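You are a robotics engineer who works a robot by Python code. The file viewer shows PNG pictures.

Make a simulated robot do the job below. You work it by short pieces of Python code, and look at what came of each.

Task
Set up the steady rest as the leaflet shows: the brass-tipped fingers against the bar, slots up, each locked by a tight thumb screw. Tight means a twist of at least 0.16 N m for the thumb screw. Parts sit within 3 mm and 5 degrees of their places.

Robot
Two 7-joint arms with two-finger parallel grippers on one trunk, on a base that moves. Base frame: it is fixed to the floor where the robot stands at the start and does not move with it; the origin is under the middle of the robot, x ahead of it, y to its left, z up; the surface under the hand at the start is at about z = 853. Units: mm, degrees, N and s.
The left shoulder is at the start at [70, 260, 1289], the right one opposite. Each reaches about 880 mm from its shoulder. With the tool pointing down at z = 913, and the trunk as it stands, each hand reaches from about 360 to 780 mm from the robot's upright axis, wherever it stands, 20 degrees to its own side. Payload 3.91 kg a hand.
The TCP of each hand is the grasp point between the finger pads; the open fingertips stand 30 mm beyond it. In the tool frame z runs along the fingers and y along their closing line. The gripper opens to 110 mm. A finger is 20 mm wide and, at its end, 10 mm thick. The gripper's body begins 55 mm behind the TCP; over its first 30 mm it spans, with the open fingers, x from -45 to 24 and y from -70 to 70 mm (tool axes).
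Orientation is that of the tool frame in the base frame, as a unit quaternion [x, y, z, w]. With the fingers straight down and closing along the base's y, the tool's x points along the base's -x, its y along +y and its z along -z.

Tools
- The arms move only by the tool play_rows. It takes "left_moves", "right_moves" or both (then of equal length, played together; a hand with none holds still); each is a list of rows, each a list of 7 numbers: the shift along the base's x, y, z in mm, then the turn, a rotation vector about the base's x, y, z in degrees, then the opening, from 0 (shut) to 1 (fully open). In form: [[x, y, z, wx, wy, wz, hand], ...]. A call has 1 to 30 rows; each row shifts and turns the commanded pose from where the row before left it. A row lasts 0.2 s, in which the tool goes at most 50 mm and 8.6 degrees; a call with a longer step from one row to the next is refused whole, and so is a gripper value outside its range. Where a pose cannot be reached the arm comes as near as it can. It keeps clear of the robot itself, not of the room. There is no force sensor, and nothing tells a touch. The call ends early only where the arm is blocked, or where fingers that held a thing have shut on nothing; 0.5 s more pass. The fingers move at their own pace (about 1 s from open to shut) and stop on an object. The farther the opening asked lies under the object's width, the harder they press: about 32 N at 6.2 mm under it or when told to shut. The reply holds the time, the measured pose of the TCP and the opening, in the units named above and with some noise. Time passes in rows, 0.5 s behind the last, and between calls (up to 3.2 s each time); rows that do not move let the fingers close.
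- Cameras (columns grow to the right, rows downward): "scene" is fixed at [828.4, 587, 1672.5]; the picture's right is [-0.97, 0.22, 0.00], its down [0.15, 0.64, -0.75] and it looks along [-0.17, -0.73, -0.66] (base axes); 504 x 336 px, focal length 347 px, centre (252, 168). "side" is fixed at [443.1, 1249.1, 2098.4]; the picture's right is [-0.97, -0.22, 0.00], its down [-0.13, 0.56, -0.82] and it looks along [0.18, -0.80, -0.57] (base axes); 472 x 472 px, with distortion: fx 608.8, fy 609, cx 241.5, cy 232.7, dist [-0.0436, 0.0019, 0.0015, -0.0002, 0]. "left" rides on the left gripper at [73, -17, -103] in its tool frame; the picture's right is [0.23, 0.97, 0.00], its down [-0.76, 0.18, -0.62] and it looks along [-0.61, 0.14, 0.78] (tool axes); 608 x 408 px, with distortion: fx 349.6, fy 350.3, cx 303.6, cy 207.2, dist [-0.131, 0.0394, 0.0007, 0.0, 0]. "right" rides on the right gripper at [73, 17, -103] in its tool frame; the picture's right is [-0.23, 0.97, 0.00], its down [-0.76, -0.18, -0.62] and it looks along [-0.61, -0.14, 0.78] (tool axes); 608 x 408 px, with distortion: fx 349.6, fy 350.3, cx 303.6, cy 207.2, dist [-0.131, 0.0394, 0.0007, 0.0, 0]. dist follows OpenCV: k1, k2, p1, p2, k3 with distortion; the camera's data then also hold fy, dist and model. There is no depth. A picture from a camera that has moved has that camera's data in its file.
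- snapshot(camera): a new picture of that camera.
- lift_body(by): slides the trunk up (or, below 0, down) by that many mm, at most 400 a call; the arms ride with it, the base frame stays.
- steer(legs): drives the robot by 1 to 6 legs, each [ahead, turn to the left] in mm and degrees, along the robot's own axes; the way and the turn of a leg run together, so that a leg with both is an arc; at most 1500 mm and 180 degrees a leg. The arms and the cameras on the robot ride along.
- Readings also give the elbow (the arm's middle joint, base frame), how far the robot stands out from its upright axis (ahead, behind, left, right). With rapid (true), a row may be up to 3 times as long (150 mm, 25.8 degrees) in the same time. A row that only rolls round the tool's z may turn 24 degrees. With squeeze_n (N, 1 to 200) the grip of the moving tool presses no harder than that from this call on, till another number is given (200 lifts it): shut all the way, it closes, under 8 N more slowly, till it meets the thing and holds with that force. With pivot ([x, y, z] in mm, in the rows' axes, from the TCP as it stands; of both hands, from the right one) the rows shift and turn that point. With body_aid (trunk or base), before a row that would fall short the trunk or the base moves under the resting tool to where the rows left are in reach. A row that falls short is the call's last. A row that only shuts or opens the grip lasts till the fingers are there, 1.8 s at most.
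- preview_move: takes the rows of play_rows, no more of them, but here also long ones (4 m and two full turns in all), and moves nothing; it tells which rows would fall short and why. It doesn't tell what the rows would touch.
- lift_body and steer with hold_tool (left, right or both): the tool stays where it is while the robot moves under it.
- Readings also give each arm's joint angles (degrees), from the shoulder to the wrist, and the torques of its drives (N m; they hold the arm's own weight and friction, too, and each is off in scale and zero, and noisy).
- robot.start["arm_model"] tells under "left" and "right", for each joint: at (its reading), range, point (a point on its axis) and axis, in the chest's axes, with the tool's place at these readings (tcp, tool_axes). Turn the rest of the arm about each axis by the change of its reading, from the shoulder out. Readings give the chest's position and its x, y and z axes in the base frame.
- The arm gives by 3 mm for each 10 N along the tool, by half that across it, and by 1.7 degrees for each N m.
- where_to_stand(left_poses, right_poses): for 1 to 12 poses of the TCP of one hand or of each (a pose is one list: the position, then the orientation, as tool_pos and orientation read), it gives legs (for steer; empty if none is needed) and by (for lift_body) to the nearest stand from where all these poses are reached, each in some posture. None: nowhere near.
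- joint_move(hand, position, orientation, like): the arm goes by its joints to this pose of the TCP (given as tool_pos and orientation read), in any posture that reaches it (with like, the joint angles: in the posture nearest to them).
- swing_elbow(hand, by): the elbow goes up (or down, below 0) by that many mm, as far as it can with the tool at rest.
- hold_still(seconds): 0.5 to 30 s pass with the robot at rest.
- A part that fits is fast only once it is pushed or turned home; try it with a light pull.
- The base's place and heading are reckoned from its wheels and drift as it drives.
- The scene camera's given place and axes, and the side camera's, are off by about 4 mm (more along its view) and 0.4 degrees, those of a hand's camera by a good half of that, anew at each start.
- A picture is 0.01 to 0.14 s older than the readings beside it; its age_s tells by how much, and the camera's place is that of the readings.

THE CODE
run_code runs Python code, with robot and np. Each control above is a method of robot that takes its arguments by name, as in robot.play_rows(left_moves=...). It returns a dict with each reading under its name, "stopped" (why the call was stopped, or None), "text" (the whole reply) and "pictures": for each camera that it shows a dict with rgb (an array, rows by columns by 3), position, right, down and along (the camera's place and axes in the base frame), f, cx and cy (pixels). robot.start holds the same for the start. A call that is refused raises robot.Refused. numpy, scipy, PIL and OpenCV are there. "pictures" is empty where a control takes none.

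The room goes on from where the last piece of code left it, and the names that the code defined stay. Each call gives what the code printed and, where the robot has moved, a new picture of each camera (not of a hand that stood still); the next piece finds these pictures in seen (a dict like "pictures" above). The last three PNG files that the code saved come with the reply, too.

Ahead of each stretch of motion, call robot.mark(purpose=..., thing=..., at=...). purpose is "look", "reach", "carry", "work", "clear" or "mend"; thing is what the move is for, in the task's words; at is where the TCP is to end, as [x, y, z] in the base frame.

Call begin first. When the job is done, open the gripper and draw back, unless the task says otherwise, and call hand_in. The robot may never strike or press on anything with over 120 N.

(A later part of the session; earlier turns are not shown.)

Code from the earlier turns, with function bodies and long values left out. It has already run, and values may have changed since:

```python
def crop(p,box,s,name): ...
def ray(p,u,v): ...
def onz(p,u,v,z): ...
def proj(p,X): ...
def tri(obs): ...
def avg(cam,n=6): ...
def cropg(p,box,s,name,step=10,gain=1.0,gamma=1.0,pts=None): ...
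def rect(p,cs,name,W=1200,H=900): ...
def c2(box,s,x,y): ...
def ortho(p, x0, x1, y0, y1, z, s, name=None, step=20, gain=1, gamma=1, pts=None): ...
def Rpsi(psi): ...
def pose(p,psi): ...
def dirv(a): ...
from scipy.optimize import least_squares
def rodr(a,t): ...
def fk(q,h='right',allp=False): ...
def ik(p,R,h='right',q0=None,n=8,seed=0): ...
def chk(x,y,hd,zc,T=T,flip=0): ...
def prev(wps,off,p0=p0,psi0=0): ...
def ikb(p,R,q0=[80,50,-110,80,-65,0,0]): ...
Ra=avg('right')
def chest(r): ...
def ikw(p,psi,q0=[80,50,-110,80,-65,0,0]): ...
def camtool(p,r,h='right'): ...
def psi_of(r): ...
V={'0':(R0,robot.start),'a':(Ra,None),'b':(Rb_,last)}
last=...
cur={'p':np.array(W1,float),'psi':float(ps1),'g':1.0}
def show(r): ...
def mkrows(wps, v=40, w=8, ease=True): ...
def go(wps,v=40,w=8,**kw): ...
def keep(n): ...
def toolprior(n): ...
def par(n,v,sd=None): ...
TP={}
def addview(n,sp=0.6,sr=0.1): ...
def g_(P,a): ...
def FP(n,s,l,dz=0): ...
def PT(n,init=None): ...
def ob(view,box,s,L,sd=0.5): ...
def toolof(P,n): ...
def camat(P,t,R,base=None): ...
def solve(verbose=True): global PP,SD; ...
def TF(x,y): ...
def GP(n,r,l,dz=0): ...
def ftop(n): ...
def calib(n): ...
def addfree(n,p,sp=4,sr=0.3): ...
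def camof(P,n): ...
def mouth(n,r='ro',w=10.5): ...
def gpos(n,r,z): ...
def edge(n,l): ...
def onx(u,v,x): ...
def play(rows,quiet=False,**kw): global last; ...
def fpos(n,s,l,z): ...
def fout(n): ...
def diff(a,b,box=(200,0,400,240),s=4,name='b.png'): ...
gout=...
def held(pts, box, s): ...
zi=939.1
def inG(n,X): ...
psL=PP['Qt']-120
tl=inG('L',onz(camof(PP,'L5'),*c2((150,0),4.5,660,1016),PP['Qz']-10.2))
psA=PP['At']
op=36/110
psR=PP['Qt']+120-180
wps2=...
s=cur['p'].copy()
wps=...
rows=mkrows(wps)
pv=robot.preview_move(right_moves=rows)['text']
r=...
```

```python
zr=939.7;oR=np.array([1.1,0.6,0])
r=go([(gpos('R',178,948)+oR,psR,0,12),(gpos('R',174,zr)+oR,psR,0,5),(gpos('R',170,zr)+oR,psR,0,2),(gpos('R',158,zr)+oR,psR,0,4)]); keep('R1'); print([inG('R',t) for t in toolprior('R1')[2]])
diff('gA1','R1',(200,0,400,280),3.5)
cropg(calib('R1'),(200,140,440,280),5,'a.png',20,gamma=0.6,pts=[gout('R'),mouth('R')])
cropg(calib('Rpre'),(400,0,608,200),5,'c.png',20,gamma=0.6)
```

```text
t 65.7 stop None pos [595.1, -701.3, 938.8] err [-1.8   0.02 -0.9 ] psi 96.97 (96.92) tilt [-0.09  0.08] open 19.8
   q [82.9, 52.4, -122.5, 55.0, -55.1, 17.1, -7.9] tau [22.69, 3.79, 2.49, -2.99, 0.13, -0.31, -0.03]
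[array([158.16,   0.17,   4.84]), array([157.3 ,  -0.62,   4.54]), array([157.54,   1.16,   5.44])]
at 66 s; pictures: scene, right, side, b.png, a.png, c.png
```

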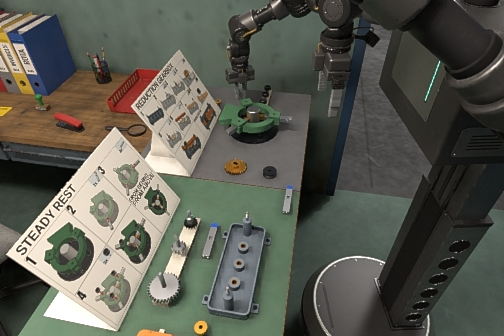

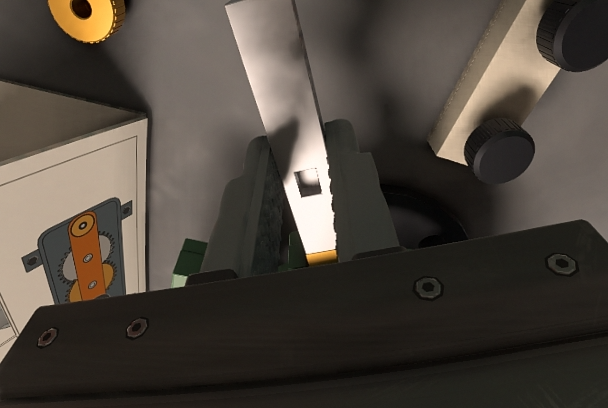

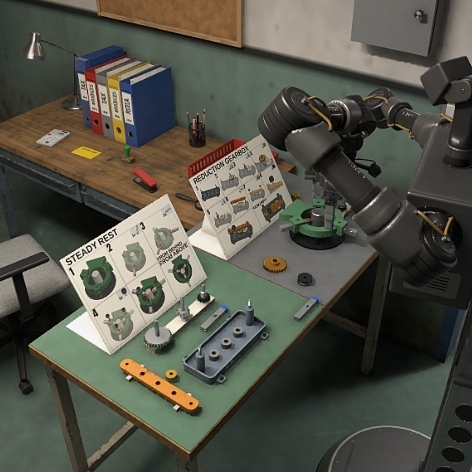

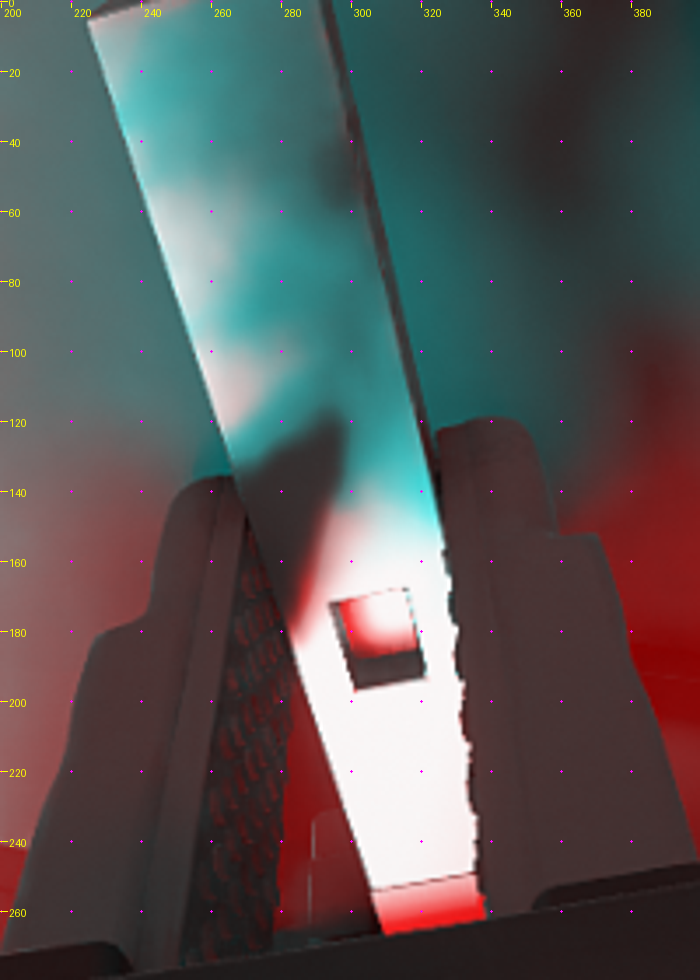

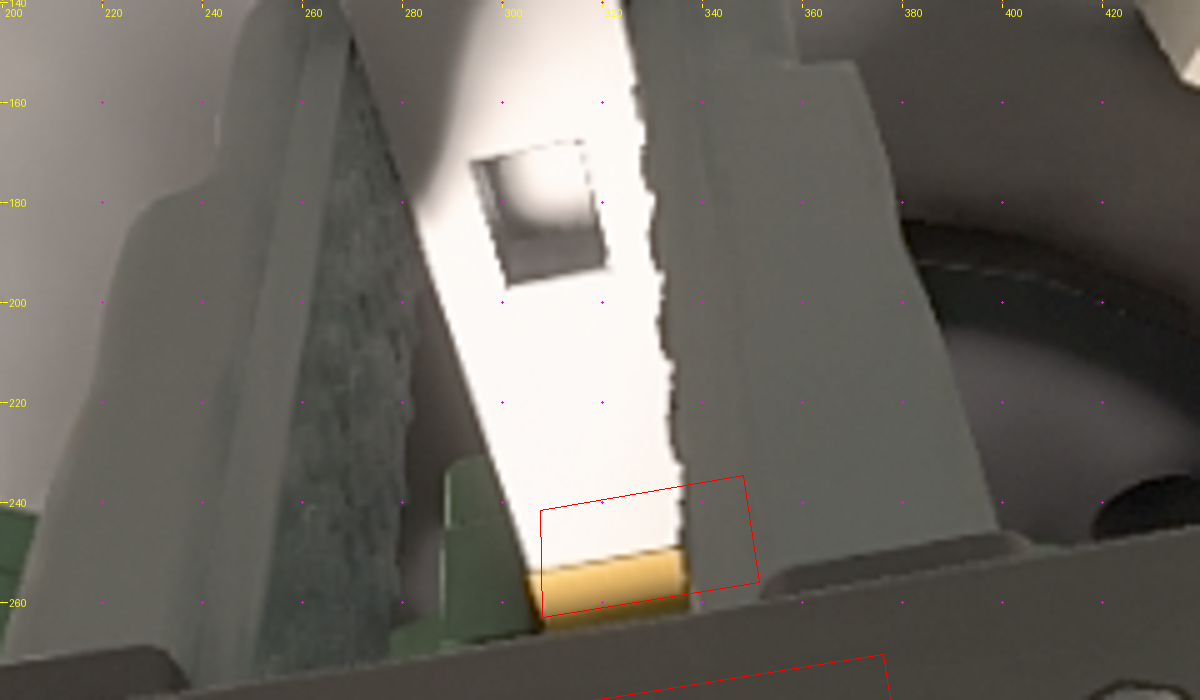

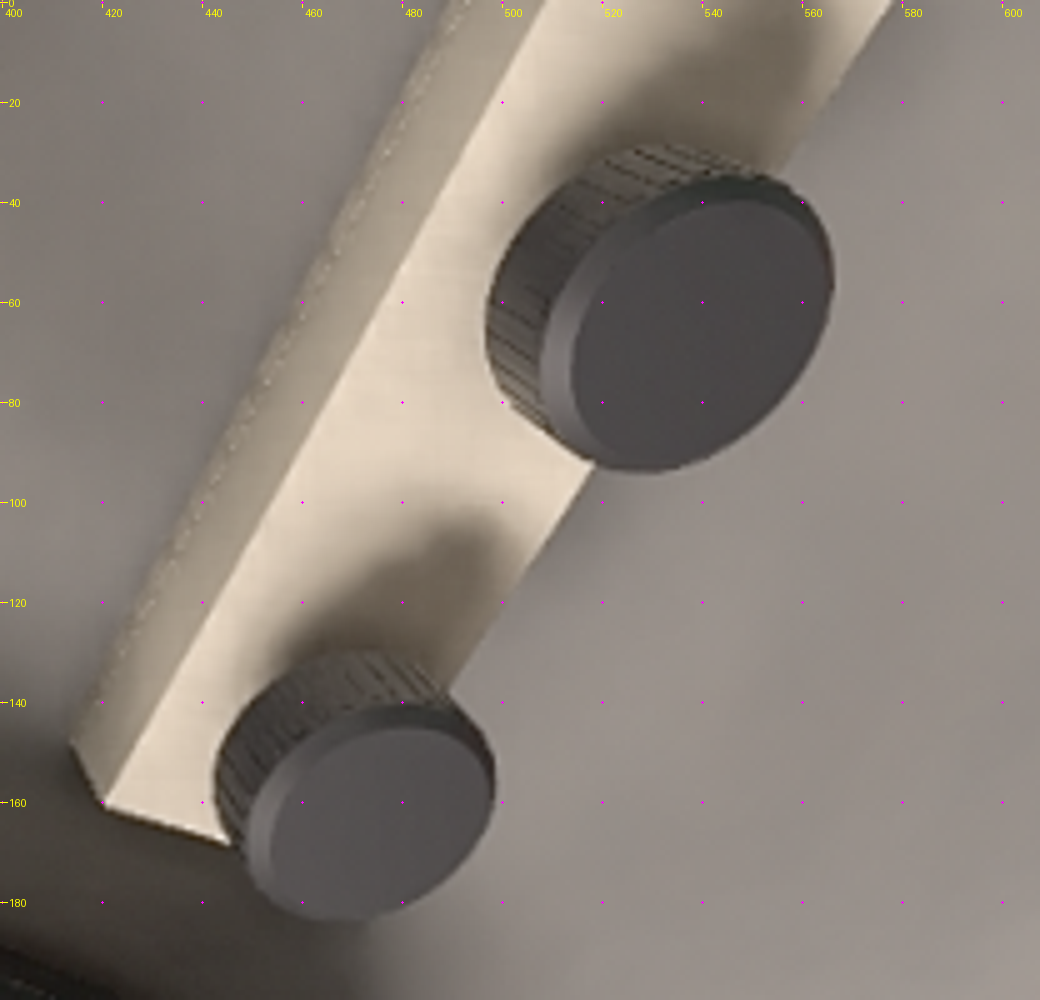

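```python
zr=940.0
r=go([(gpos('R',119,zr)+oR,psR,0,6)]); keep('R2'); e=inG('R',np.mean(toolprior('R2')[2][:2],0)); print(e)
if e[0]<120.5 and not r['stopped']:
    robot.mark(purpose='work',thing='third brass-tipped finger, pushed against the bar',at=list(map(float,gpos('R',122,zr))))
    op=28/110
    r=play([[0,0,0,0,0,0,op]]*2+mkrows([(gpos('R',153,zr-0.4)+oR,psR,op,12)])+[[0,0,0,0,0,0,op]]+[[0,0,0,0,0,0,0]]*2); keep('R4')
    r=go([(gpos('R',127.5,zr-0.4)+oR,psR,0,6.5),(gpos('R',121.5,zr-0.4)+oR,psR,0,2.2)]); keep('R5'); print(inG('R',np.mean(toolprior('R5')[2][:2],0)))
    cropg(calib('R5'),(200,40,440,280),4.5,'b.png',20,gamma=0.6,pts=[gout('R')])
    cropg(avg('scene'),(215,80,305,150),12,'c.png',10)
cropg(calib('R2'),(200,40,440,280),4.5,'a.png',20,gamma=0.6,pts=[gout('R')])
```

```text
t 67.6 stop None pos [591.3, -665.4, 939.9] err [-0.9  -2.79 -0.1 ] psi 96.89 (96.92) tilt [-0.09  0.08] open 19.8
   q [83.6, 55.0, -119.6, 66.4, -56.3, 10.0, -1.8] tau [21.48, 3.01, 3.6, -1.31, 0.26, -0.17, 0.05]
[121.2   -0.91   5.85]
at 68 s; pictures: scene, right, side, a.png
```

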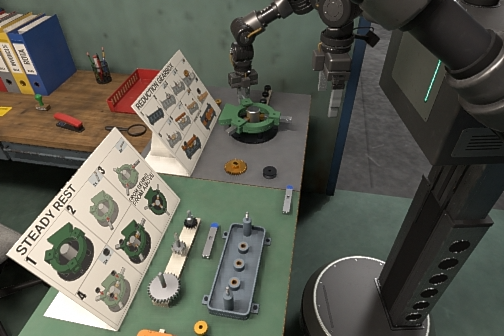

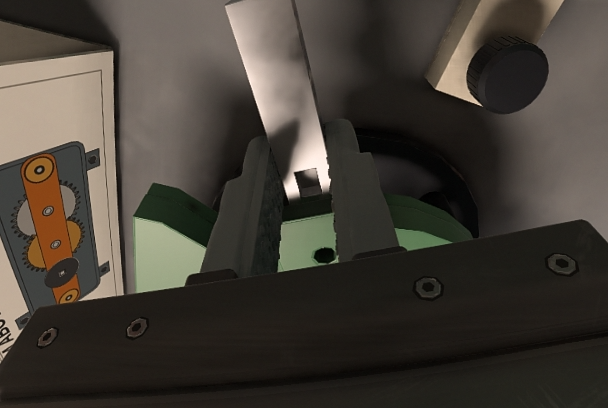

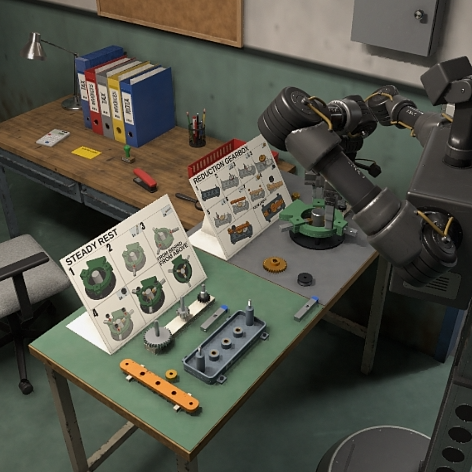

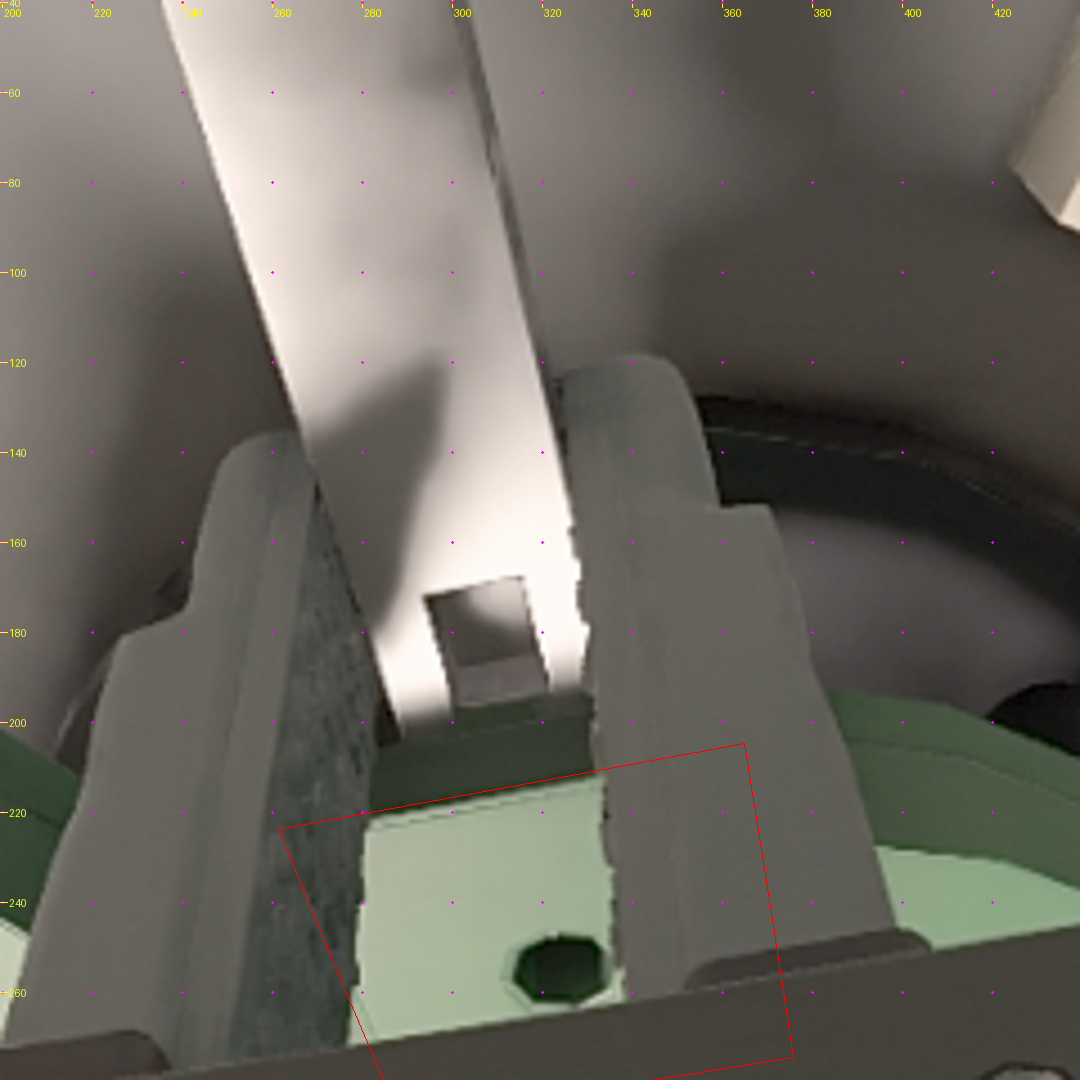

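```python
robot.mark(purpose='work',thing='third brass-tipped finger, pushed against the bar',at=list(map(float,gpos('R',124,zr))))
op=28/110
r=play([[0,0,0,0,0,0,op]]*2+mkrows([(gpos('R',156,zr-0.4)+oR,psR,op,13)])+[[0,0,0,0,0,0,op]]+[[0,0,0,0,0,0,0]]*2); keep('R4'); print(inG('R',np.mean(toolprior('R4')[2][:2],0)))
r=go([(gpos('R',127,zr-0.4)+oR,psR,0,6.5),(gpos('R',121,zr-0.4)+oR,psR,0,2.2)]); keep('R5'); print(inG('R',np.mean(toolprior('R5')[2][:2],0)))
cropg(calib('R5'),(200,40,440,280),4.5,'b.png',20,gamma=0.6,pts=[gout('R')])
diff('R4','R5',name='a.png')
cropg(avg('scene'),(215,80,305,150),12,'c.png',10)
```

```text
t 70.2 stop None pos [595.0, -700.2, 940.3] err [-1.66 -0.86  0.7 ] psi 97.06 (96.92) tilt [ 0.26 -0.23] open 19.8
   q [82.5, 52.8, -121.1, 55.8, -55.6, 15.6, -8.0] tau [22.48, 3.33, 2.57, -3.6, 0.29, -0.35, -0.09]
[156.36  -0.39   5.86]
t 72.1 stop None pos [592.1, -670.7, 938.8] err [-0.34 -6.11 -0.8 ] psi 96.89 (96.92) tilt [ 0.26 -0.23] open 19.8
   q [83.2, 55.4, -118.5, 66.1, -56.6, 9.1, -2.4] tau [15.99, 0.12, 2.31, 1.65, -0.5, 1.46, -0.07]
[126.06  -0.41   4.72]
at 72 s; pictures: scene, right, side, b.png, a.png, c.png
```

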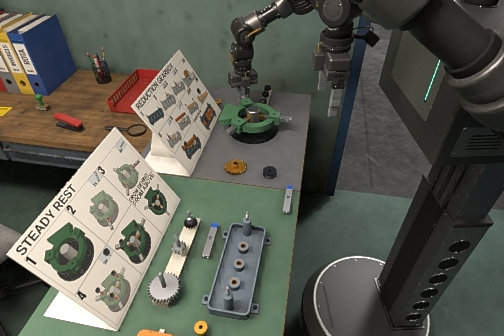

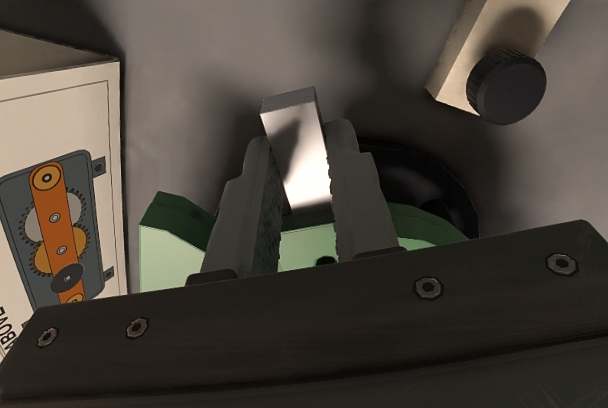

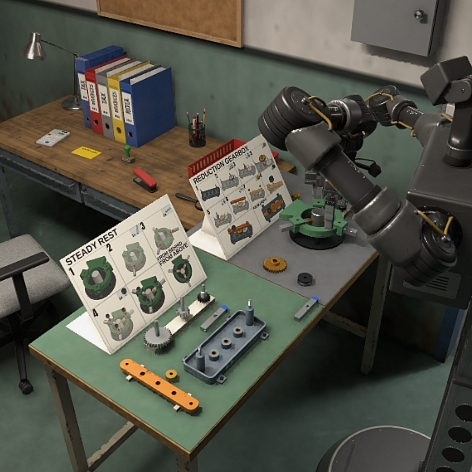

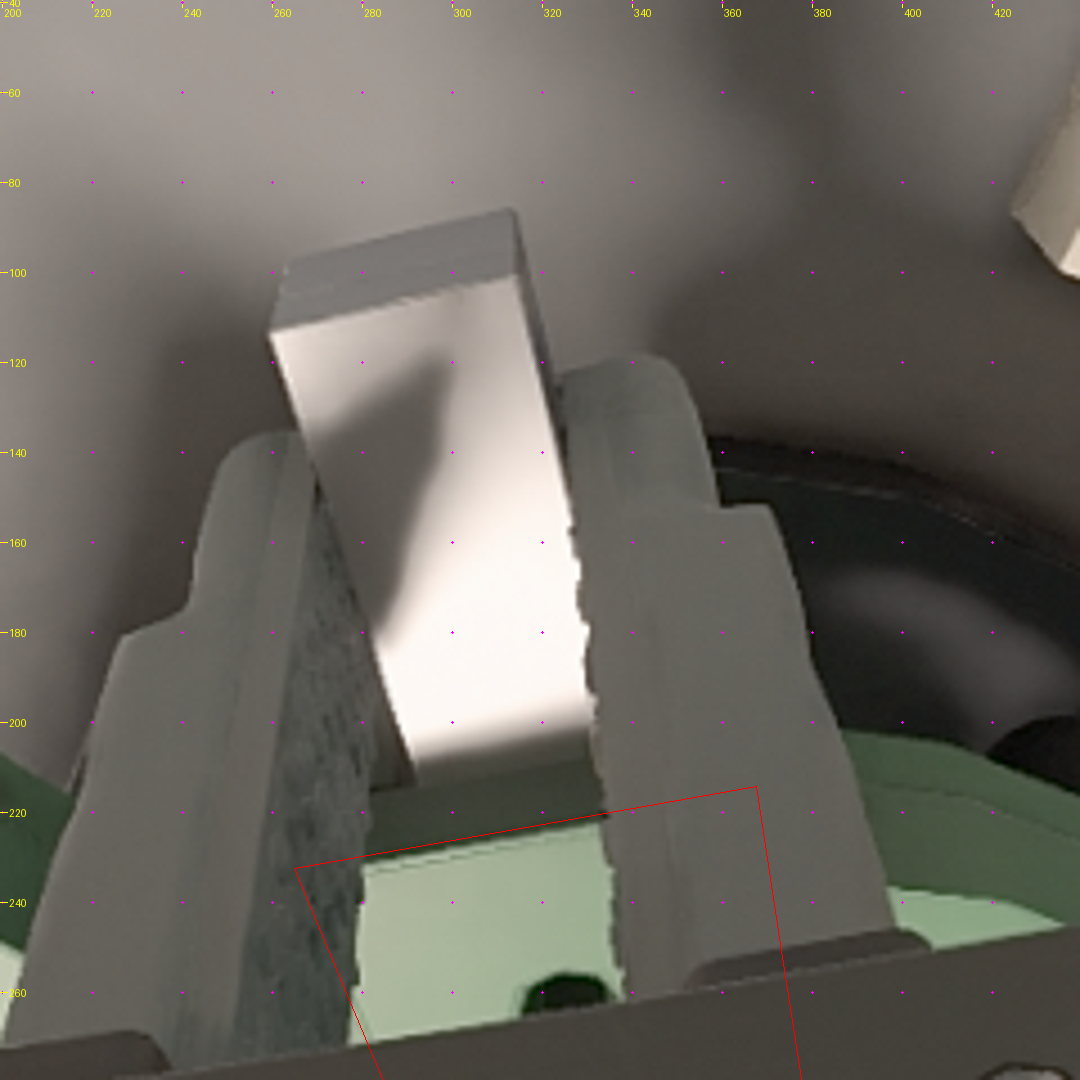

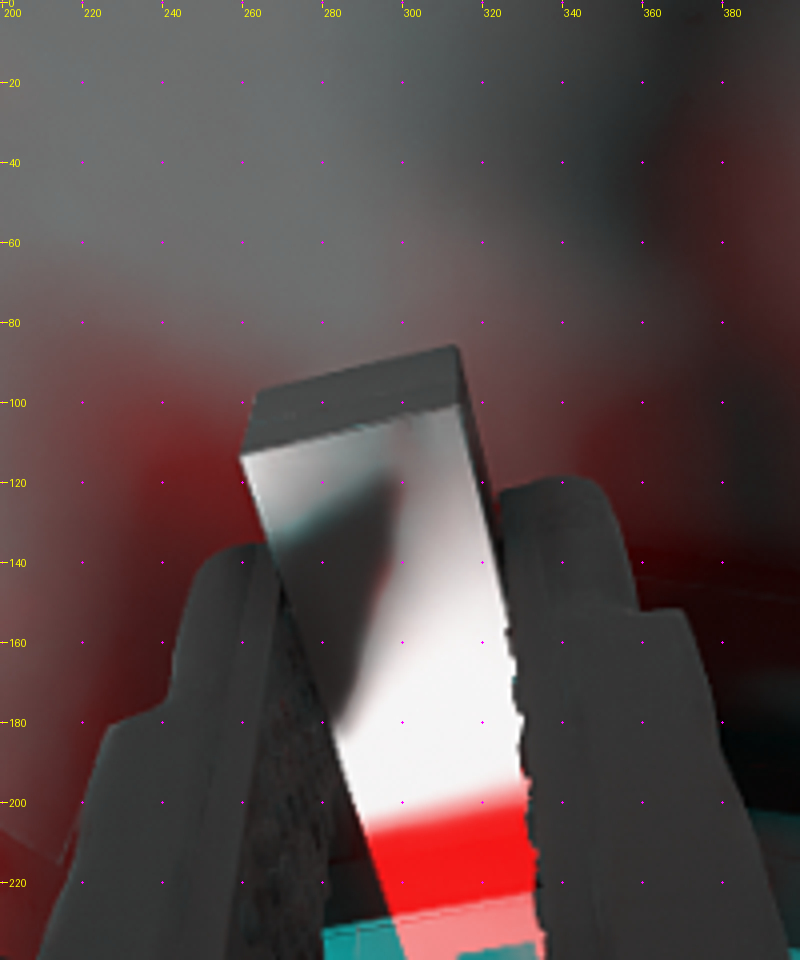

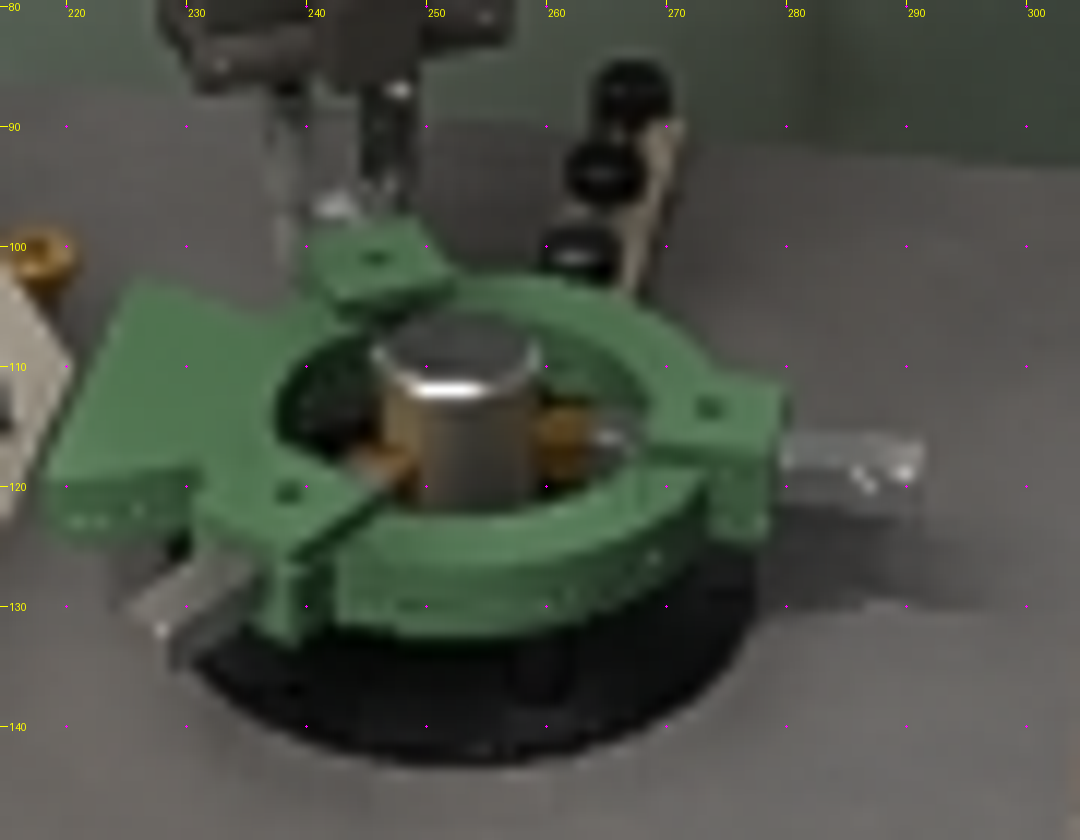

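```python
print('tail',[inG('R',onz(calib('R5'),*c2((200,40),4.5,*t),PP['Qz']-10.2)) for t in ((269,334),(519,274))])
cropg(V['R2'][0],(415,0,570,130),7,'a.png',10,gamma=0.55)
cropg(V['R1'][0],(415,0,608,195),5.5,'b.png',10,gamma=0.55)
cropg(Ra,(110,65,245,120),10,'c.png',10,gamma=0.55)
```

```text
tail [array([148.96,   9.81, -10.2 ]), array([149.19,  -9.78, -10.2 ])]
at 72 s; pictures: a.png, b.png, c.png
```

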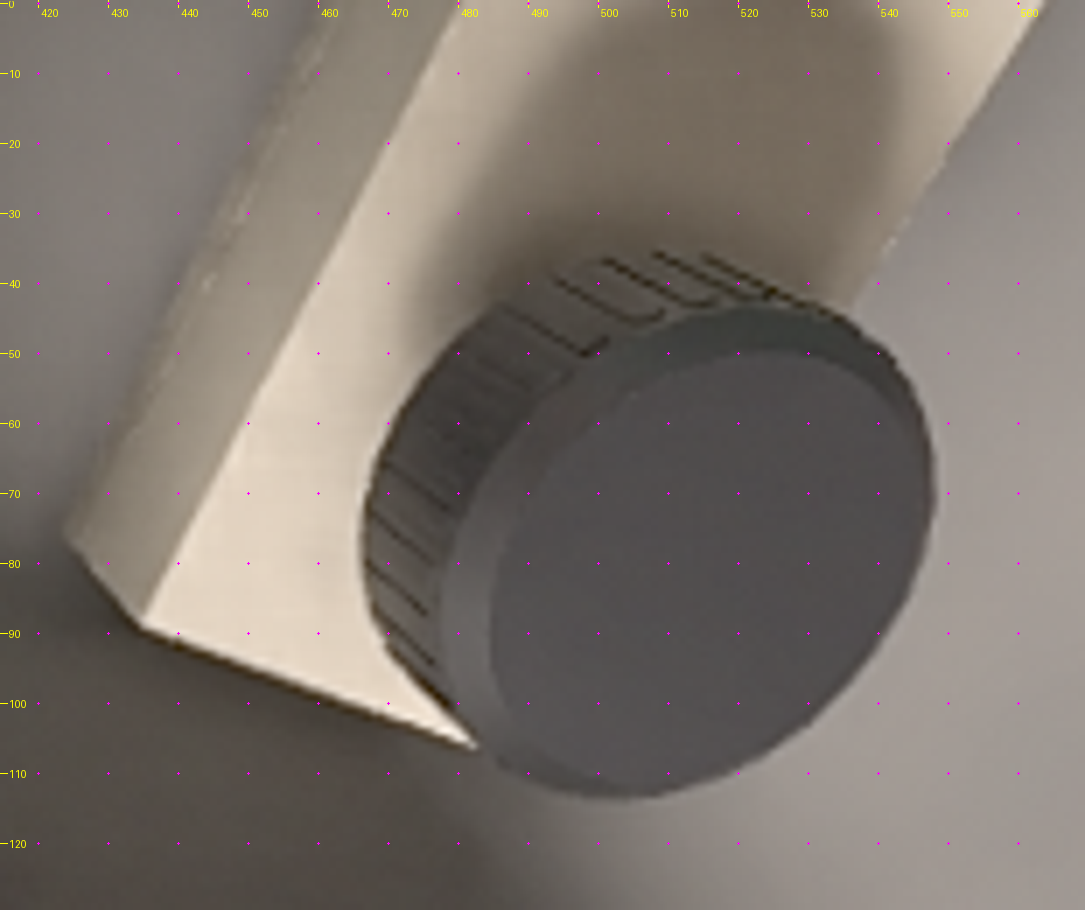

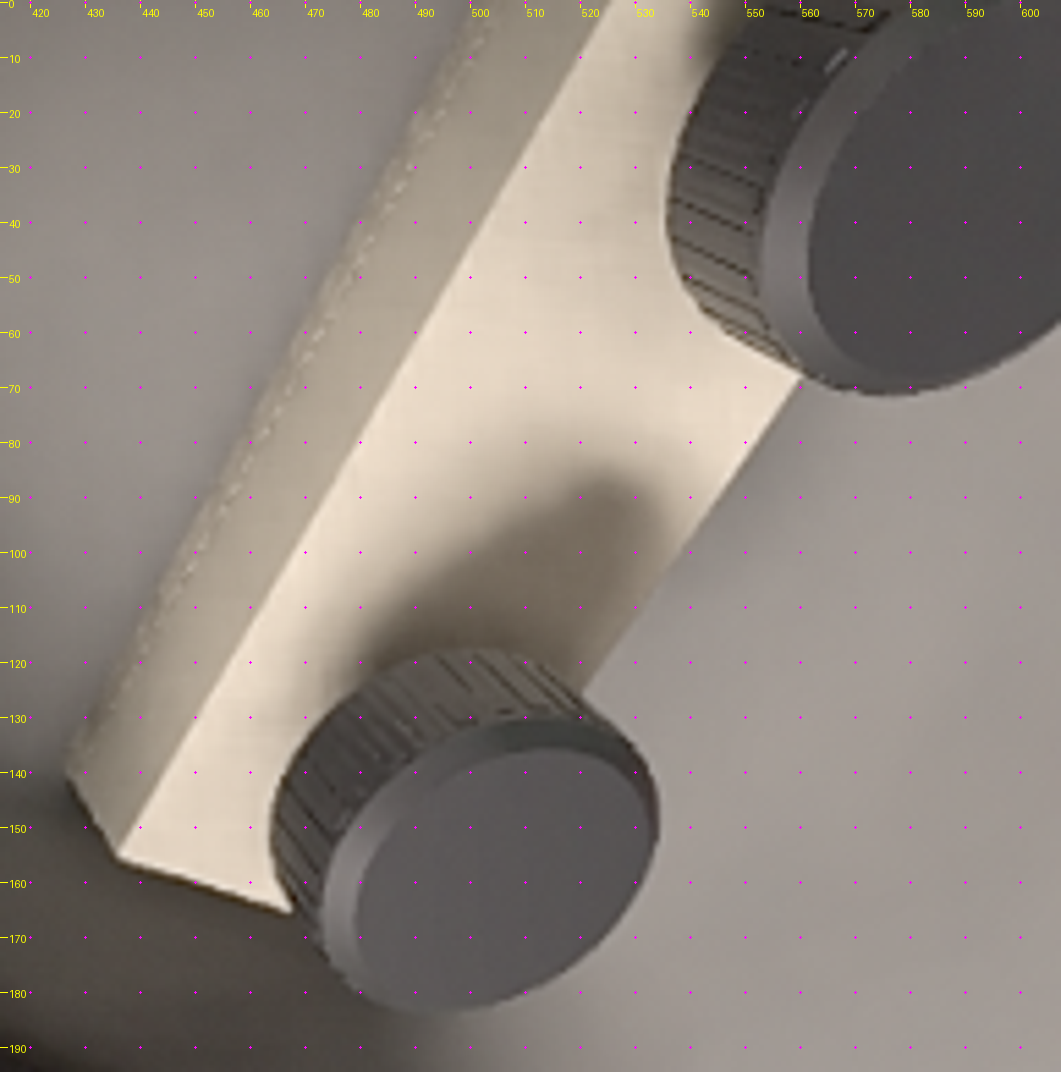

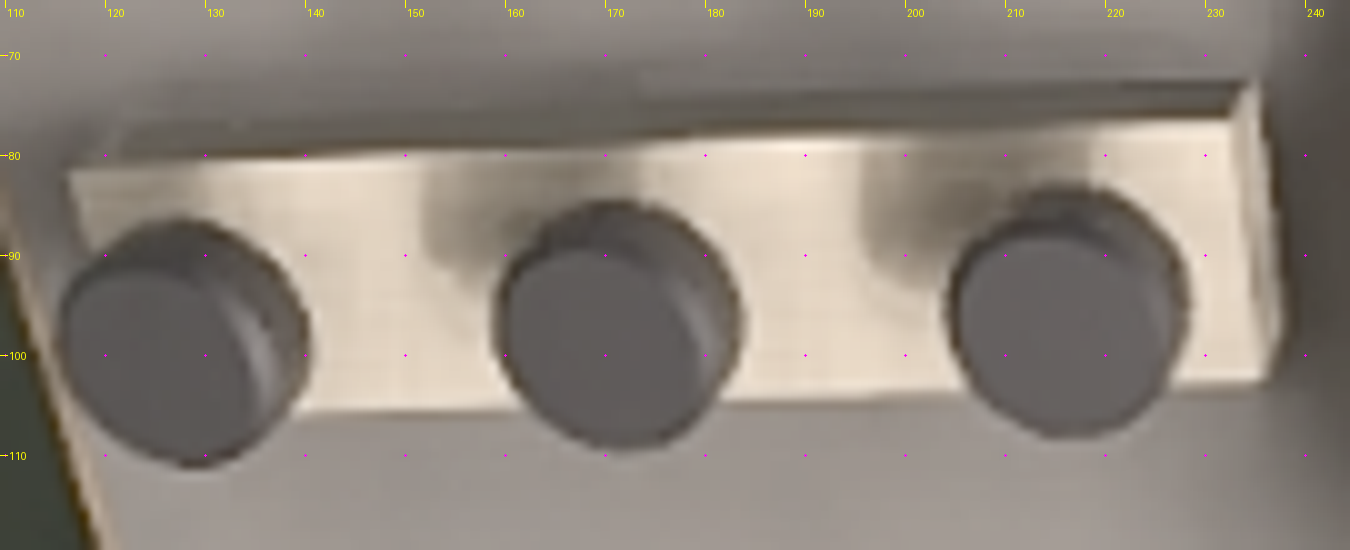

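```python
# circle obs: (view, screw, kind, pixel); kinds: top face, rim under the chamfer, bottom rim
CO=[]
def co(v,box,s,i,k,L):
    for t in L: CO.append((v,i,k,c2(box,s,*t)))
co('R2',(415,0),7,0,0,[(488,640),(515,520),(620,400),(770,349),(880,400),(500,720),(780,745),(880,640)])
co('R2',(415,0),7,0,1,[(441,620),(760,303),(900,362),(936,480),(560,793),(520,430)])
co('R2',(415,0),7,0,2,[(360,540),(385,440),(440,360),(380,635),(660,252),(550,274)])
co('R1',(415,0),5.5,0,0,[(356,920),(380,845),(450,775),(545,748),(630,785),(570,965),(370,975)])
co('R1',(415,0),5.5,0,1,[(322,910),(540,715),(660,820),(640,755),(380,995)])
co('R1',(415,0),5.5,0,2,[(270,835),(295,750),(380,670),(470,647)])
co('R1',(415,0),5.5,1,0,[(807,260),(830,170),(900,70),(825,340),(1000,365)])
co('R1',(415,0),5.5,1,1,[(761,250),(850,391)])
co('R1',(415,0),5.5,1,2,[(666,210),(690,100),(700,305)])
co('Rpre',(400,0),5,0,0,[(270,845),(300,775),(400,728),(470,755),(285,890),(440,890)])
co('Rpre',(400,0),5,0,1,[(246,840),(395,703),(497,785),(300,912)])
co('Rpre',(400,0),5,0,2,[(214,780),(245,705),(360,650)])
co('Rpre',(400,0),5,1,0,[(572,370),(610,275),(735,199),(805,230),(595,445),(760,420)])
co('Rpre',(400,0),5,1,1,[(541,365),(730,174),(835,280),(815,210)])
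co('Rpre',(400,0),5,1,2,[(485,325),(520,230),(660,142),(505,395)])
co('a',(110,65),10,0,0,[(1045,233),(1152,345),(985,260),(1000,420)]); co('a',(110,65),10,0,1,[(946,315),(1075,440)]); co('a',(110,65),10,0,2,[(1065,185),(1192,310)])
co('a',(110,65),10,1,0,[(585,248),(692,365),(540,415)]); co('a',(110,65),10,1,1,[(494,320),(630,451)]); co('a',(110,65),10,1,2,[(615,199),(746,325)])
co('a',(110,65),10,2,0,[(130,268),(250,385),(110,430)]); co('a',(110,65),10,2,1,[(58,335),(200,470)]); co('a',(110,65),10,2,2,[(180,216),(313,350)])
def fitscrews():
    vs=sorted(set(c[0] for c in CO)); cams={v:(camof(PP,v) if v in TP else calib(v)) for v in vs}
    rays=[ray(cams[v],*uv) for v,i,k,uv in CO]
    def f(x):
        out=[]
        for (v,i,k,uv),(o,d) in zip(CO,rays):
            j=vs.index(v); o=o+x[11+3*j:14+3*j]
            z=x[6]-[0,x[9],x[10]][k]; q=o+d*(z-o[2])/d[2]
            out.append((np.linalg.norm(q[:2]-x[2*i:2*i+2])-[x[7],x[8],x[8]][k])/(np.linalg.norm(q-o)/350*0.6))
        return np.r_[out,x[11:]/0.5]
    r=least_squares(f,np.r_[499,-678,475,-732,452,-786,900,13,15,2,14,np.zeros(3*len(vs))])
    print(r.x[:11],np.sqrt(np.diag(np.linalg.inv(r.jac.T@r.jac)))[:11],np.sqrt((r.fun**2).mean()),r.x[11:]); return r.x
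SC=fitscrews()
print('rack corner',tri([(calib('R2'),*c2((415,0),7,140,627)),(calib('R1'),*c2((415,0),5.5,116,858)),(calib('Rpre'),*c2((400,0),5,103,806)),(camof(PP,'a'),*c2((110,65),10,1255,381))]))
```

```text
[ 502.34 -681.95  478.87 -736.42  455.06 -791.69  901.69   12.94   14.83    2.24   15.07] [0.34 0.35 0.4  0.29 0.59 0.63 0.56 0.07 0.08 0.2  0.23] 0.6420464802121812 [-0.34 -0.46  0.63  0.11 -0.09 -0.24  0.11  0.22 -0.23  0.12  0.33 -0.16]
rack corner (array([ 526.41, -670.72,  874.45]), [array([-0.2, -0.2]), array([ 1.3, -0.4]), array([-0.1, -0.1]), array([0.4, 0.2])])
at 72 s; pictures: none, as the robot has not moved
```

```python
def spos(i,z): return np.array([SC[2*i],SC[2*i+1],z])
op=42/110
robot.mark(purpose='clear',thing='third brass-tipped finger',at=list(map(float,gpos('R',126,966))))
r=play([[0,0,0,0,0,0,op]]*2+mkrows([(gpos('R',124,952),psR,op,13),(gpos('R',126,966),psR,op,20)])); keep('R6')
robot.mark(purpose='reach',thing='first thumb screw',at=list(map(float,spos(0,914.5))))
r=go([(spos(0,966)+[45,6,0],125,op,20),(spos(0,940),157,op,14)]); keep('hS1'); print(toolprior('hS1')[2])
def circ(c,r_,z=None):
    a=np.linspace(0,360,49); return np.array([[c[0],c[1],c[2] if z is None else z]+r_*dirv(t) for t in a])
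cropg(calib('hS1'),(200,40,420,220),5,'a.png',20,gamma=0.6,pts=[circ(spos(0,SC[6]),SC[7])])
cropg(calib('R6'),(200,40,440,280),4.5,'b.png',20,gamma=0.6,pts=[gout('R'),np.array([GP('R',149.5,l,10.2)(PP) for l in (-10,10)])])
```

```text
t 73.8 stop None pos [590.4, -669.4, 966.0] err [-1.54  0.75  0.  ] psi 96.90 (96.92) tilt [-0.31 -0.18] open 41.9
   q [86.4, 56.6, -118.1, 67.9, -60.3, 9.2, -2.7] tau [19.97, 1.95, 2.96, -2.23, 0.04, -0.16, -0.06]
t 75.9 stop None pos [499.4, -682.2, 940.8] err [-2.94 -0.25  0.8 ] psi 157.40 (157.00) tilt [-0.04 -0.22] open 41.9
   q [86.7, 69.0, -122.5, 82.1, -54.6, 3.3, -63.0] tau [14.97, 2.83, 4.05, -1.28, 0.05, -0.17, -0.06]
[array([ 499.89, -681.75,  940.05]), array([ 499.4, -682.2,  940.8]), array([ 502.34, -681.95,  940.  ])]
at 76 s; pictures: scene, right, side, a.png, b.png
```

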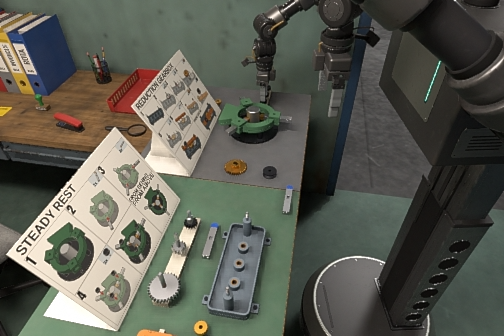

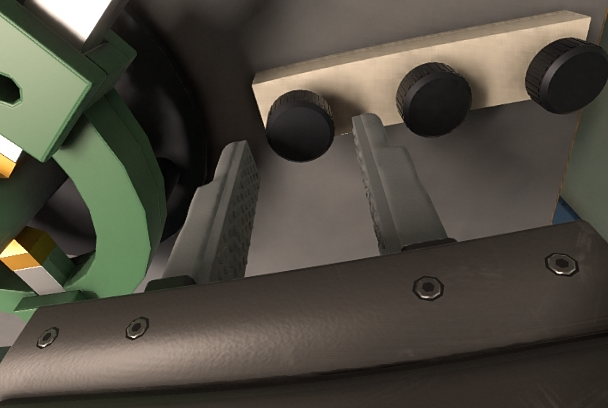

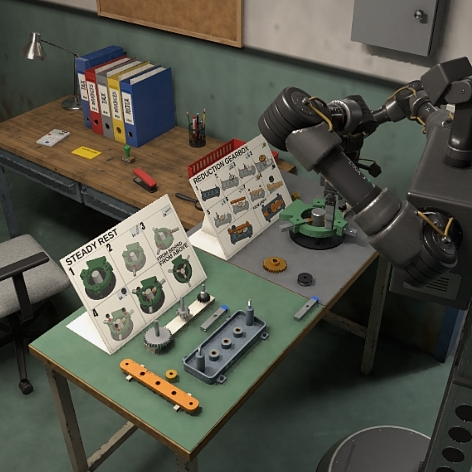

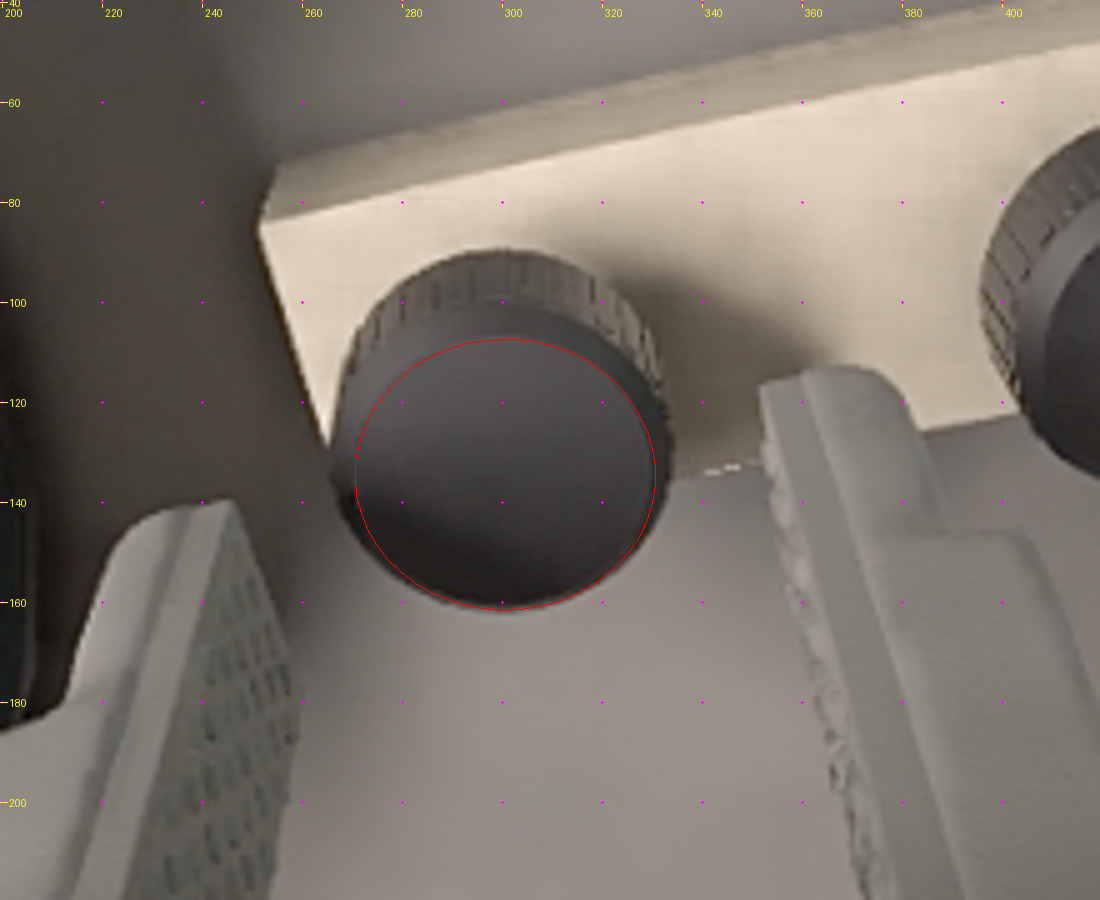

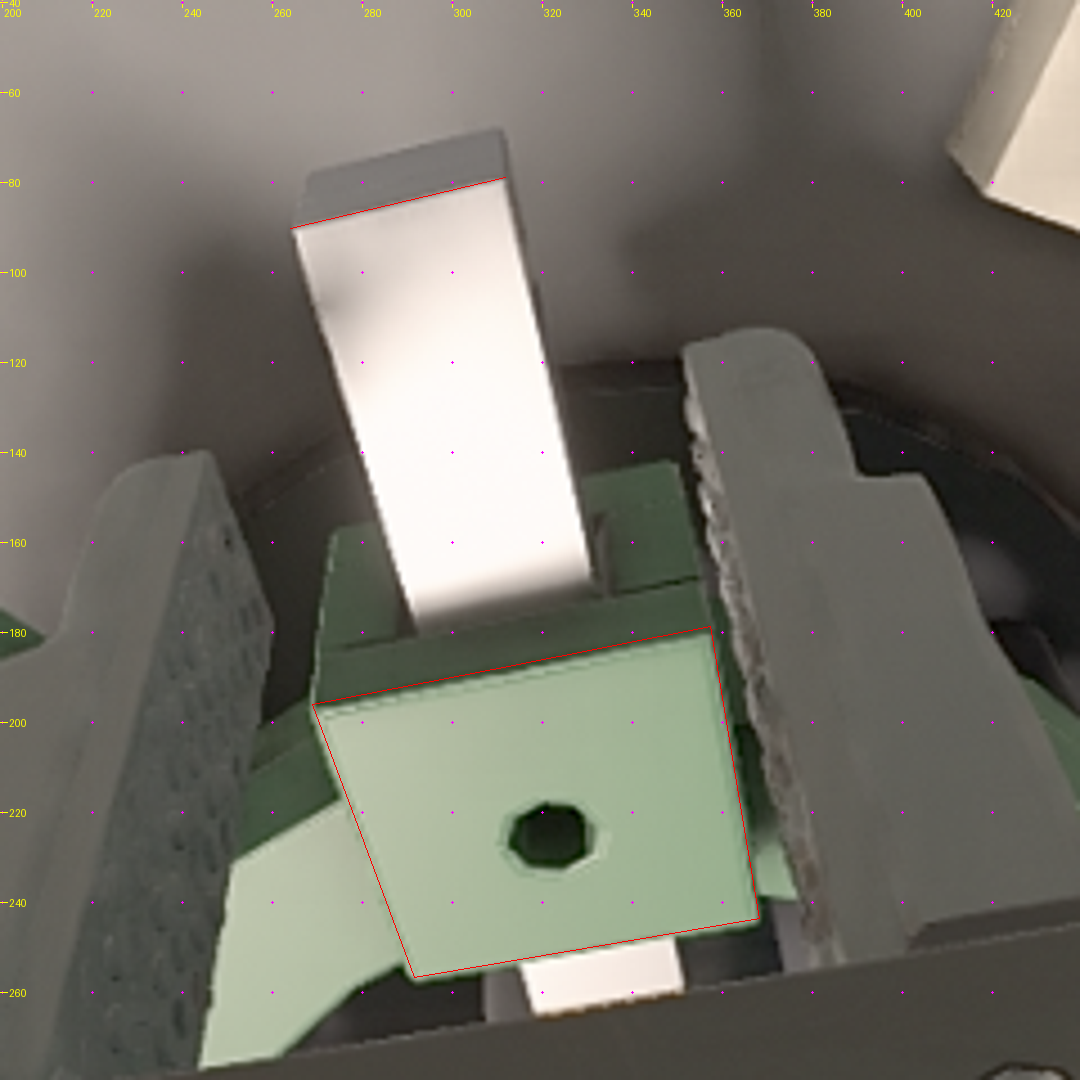

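```python
names=['hD','gD1','gD2','Fpre','F1','F2','F3','F6','hE','gE1','Lpre','L1','L2','L6','gA0','Rpre','R1','R6','hS1']
E=np.array([np.mean(toolprior(n)[2][:2],0)-toolprior(n)[2][2] for n in names]); off=E.mean(0); print(off,E.std(0))
cur['p']=cur['p']+off
for n in V:
    if len(V[n])>2 and n not in ('w1','hC','gC0','gC1'): V[n][2]['p']=V[n][2]['p']+off
for n in TP: TP[n]=toolprior(n)
addview('R6',0.5)
ob('R6',(200,40),4.5,[(GP('R','ro','gw'),314,707),(GP('R','ro','-gw'),714,629),(GP('R','rin','gw'),415,983),(GP('R','rin','-gw'),762,923),(GP('R','rh',0),552,836)],0.8)
solve(False); print({k:round(PP[k],2) for k in ('Qx','Qy','Qz','Qt','fz','rh','mx','my','mz','gx','gx2','gy')})
co('hS1',(200,40),5,0,0,[(505,338),(355,470),(655,470),(500,611)]);co('hS1',(200,40),5,0,1,[(330,470),(676,440),(500,301)]);co('hS1',(200,40),5,0,2,[(500,249),(380,305),(620,300)])
co('hS1',(200,40),5,1,0,[(1044,340),(1098,245)]);co('hS1',(200,40),5,1,2,[(980,290),(1090,130)])
SC=fitscrews()
r=go([(spos(0,922)+[0.4,0,0],157,38/110,10),(spos(0,914.5)+[0.4,0,0],157,38/110,4)]); keep('gS0')
r=play([[0,0,0,0,0,0,0]]*2); keep('gS1'); print(toolprior('gS1')[2])
cropg(calib('gS1'),(220,80,400,230),6,'a.png',10,gamma=0.6,pts=[circ(spos(0,SC[6]),SC[7])])
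```

```text
[-0.89 -0.4   0.17] [0.75 0.5  0.61]
rms 0.5849984428110249 bad []
{'Qx': np.float64(576.49), 'Qy': np.float64(-545.17), 'Qz': np.float64(934.33), 'Qt': np.float64(156.91), 'fz': np.float64(868.33), 'rh': np.float64(81.93), 'mx': np.float64(-4.11), 'my': np.float64(-0.68), 'mz': np.float64(5.44), 'gx': np.float64(9.58), 'gx2': np.float64(-9.6), 'gy': np.float64(0.71)}
[ 502.12 -682.09  478.65 -736.55  454.81 -791.8   901.66   12.95   14.88    2.28   15.03] [0.31 0.31 0.38 0.26 0.58 0.62 0.54 0.07 0.08 0.19 0.22] 0.6414918100218646 [-0.28 -0.42  0.6   0.22 -0.1  -0.19  0.19  0.24 -0.21  0.15  0.28 -0.13 -0.27 -0.   -0.07]
t 77.0 stop None pos [500.9, -681.4, 913.9] err [-1.62  0.69 -0.6 ] psi 156.82 (157.00) tilt [ 0. -0.] open 37.8
   q [82.4, 66.9, -122.5, 78.9, -50.7, 4.0, -62.7] tau [16.57, 4.05, 3.15, -1.24, 0.19, -0.3, -0.1]
t 77.9 stop None pos [500.6, -681.8, 915.2] err [-1.92  0.29  0.7 ] psi 156.82 (157.00) tilt [ 0. -0.] open 28.9
   q [82.5, 66.9, -122.5, 79.0, -50.8, 4.1, -62.6] tau [15.66, 3.6, 3.02, -1.55, 0.23, -0.33, -0.06]
[array([ 501.7 , -680.48,  915.13]), array([ 500.6, -681.8,  915.2]), array([ 502.52, -682.09,  914.5 ])]
at 78 s; pictures: scene, right, side, a.png
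```

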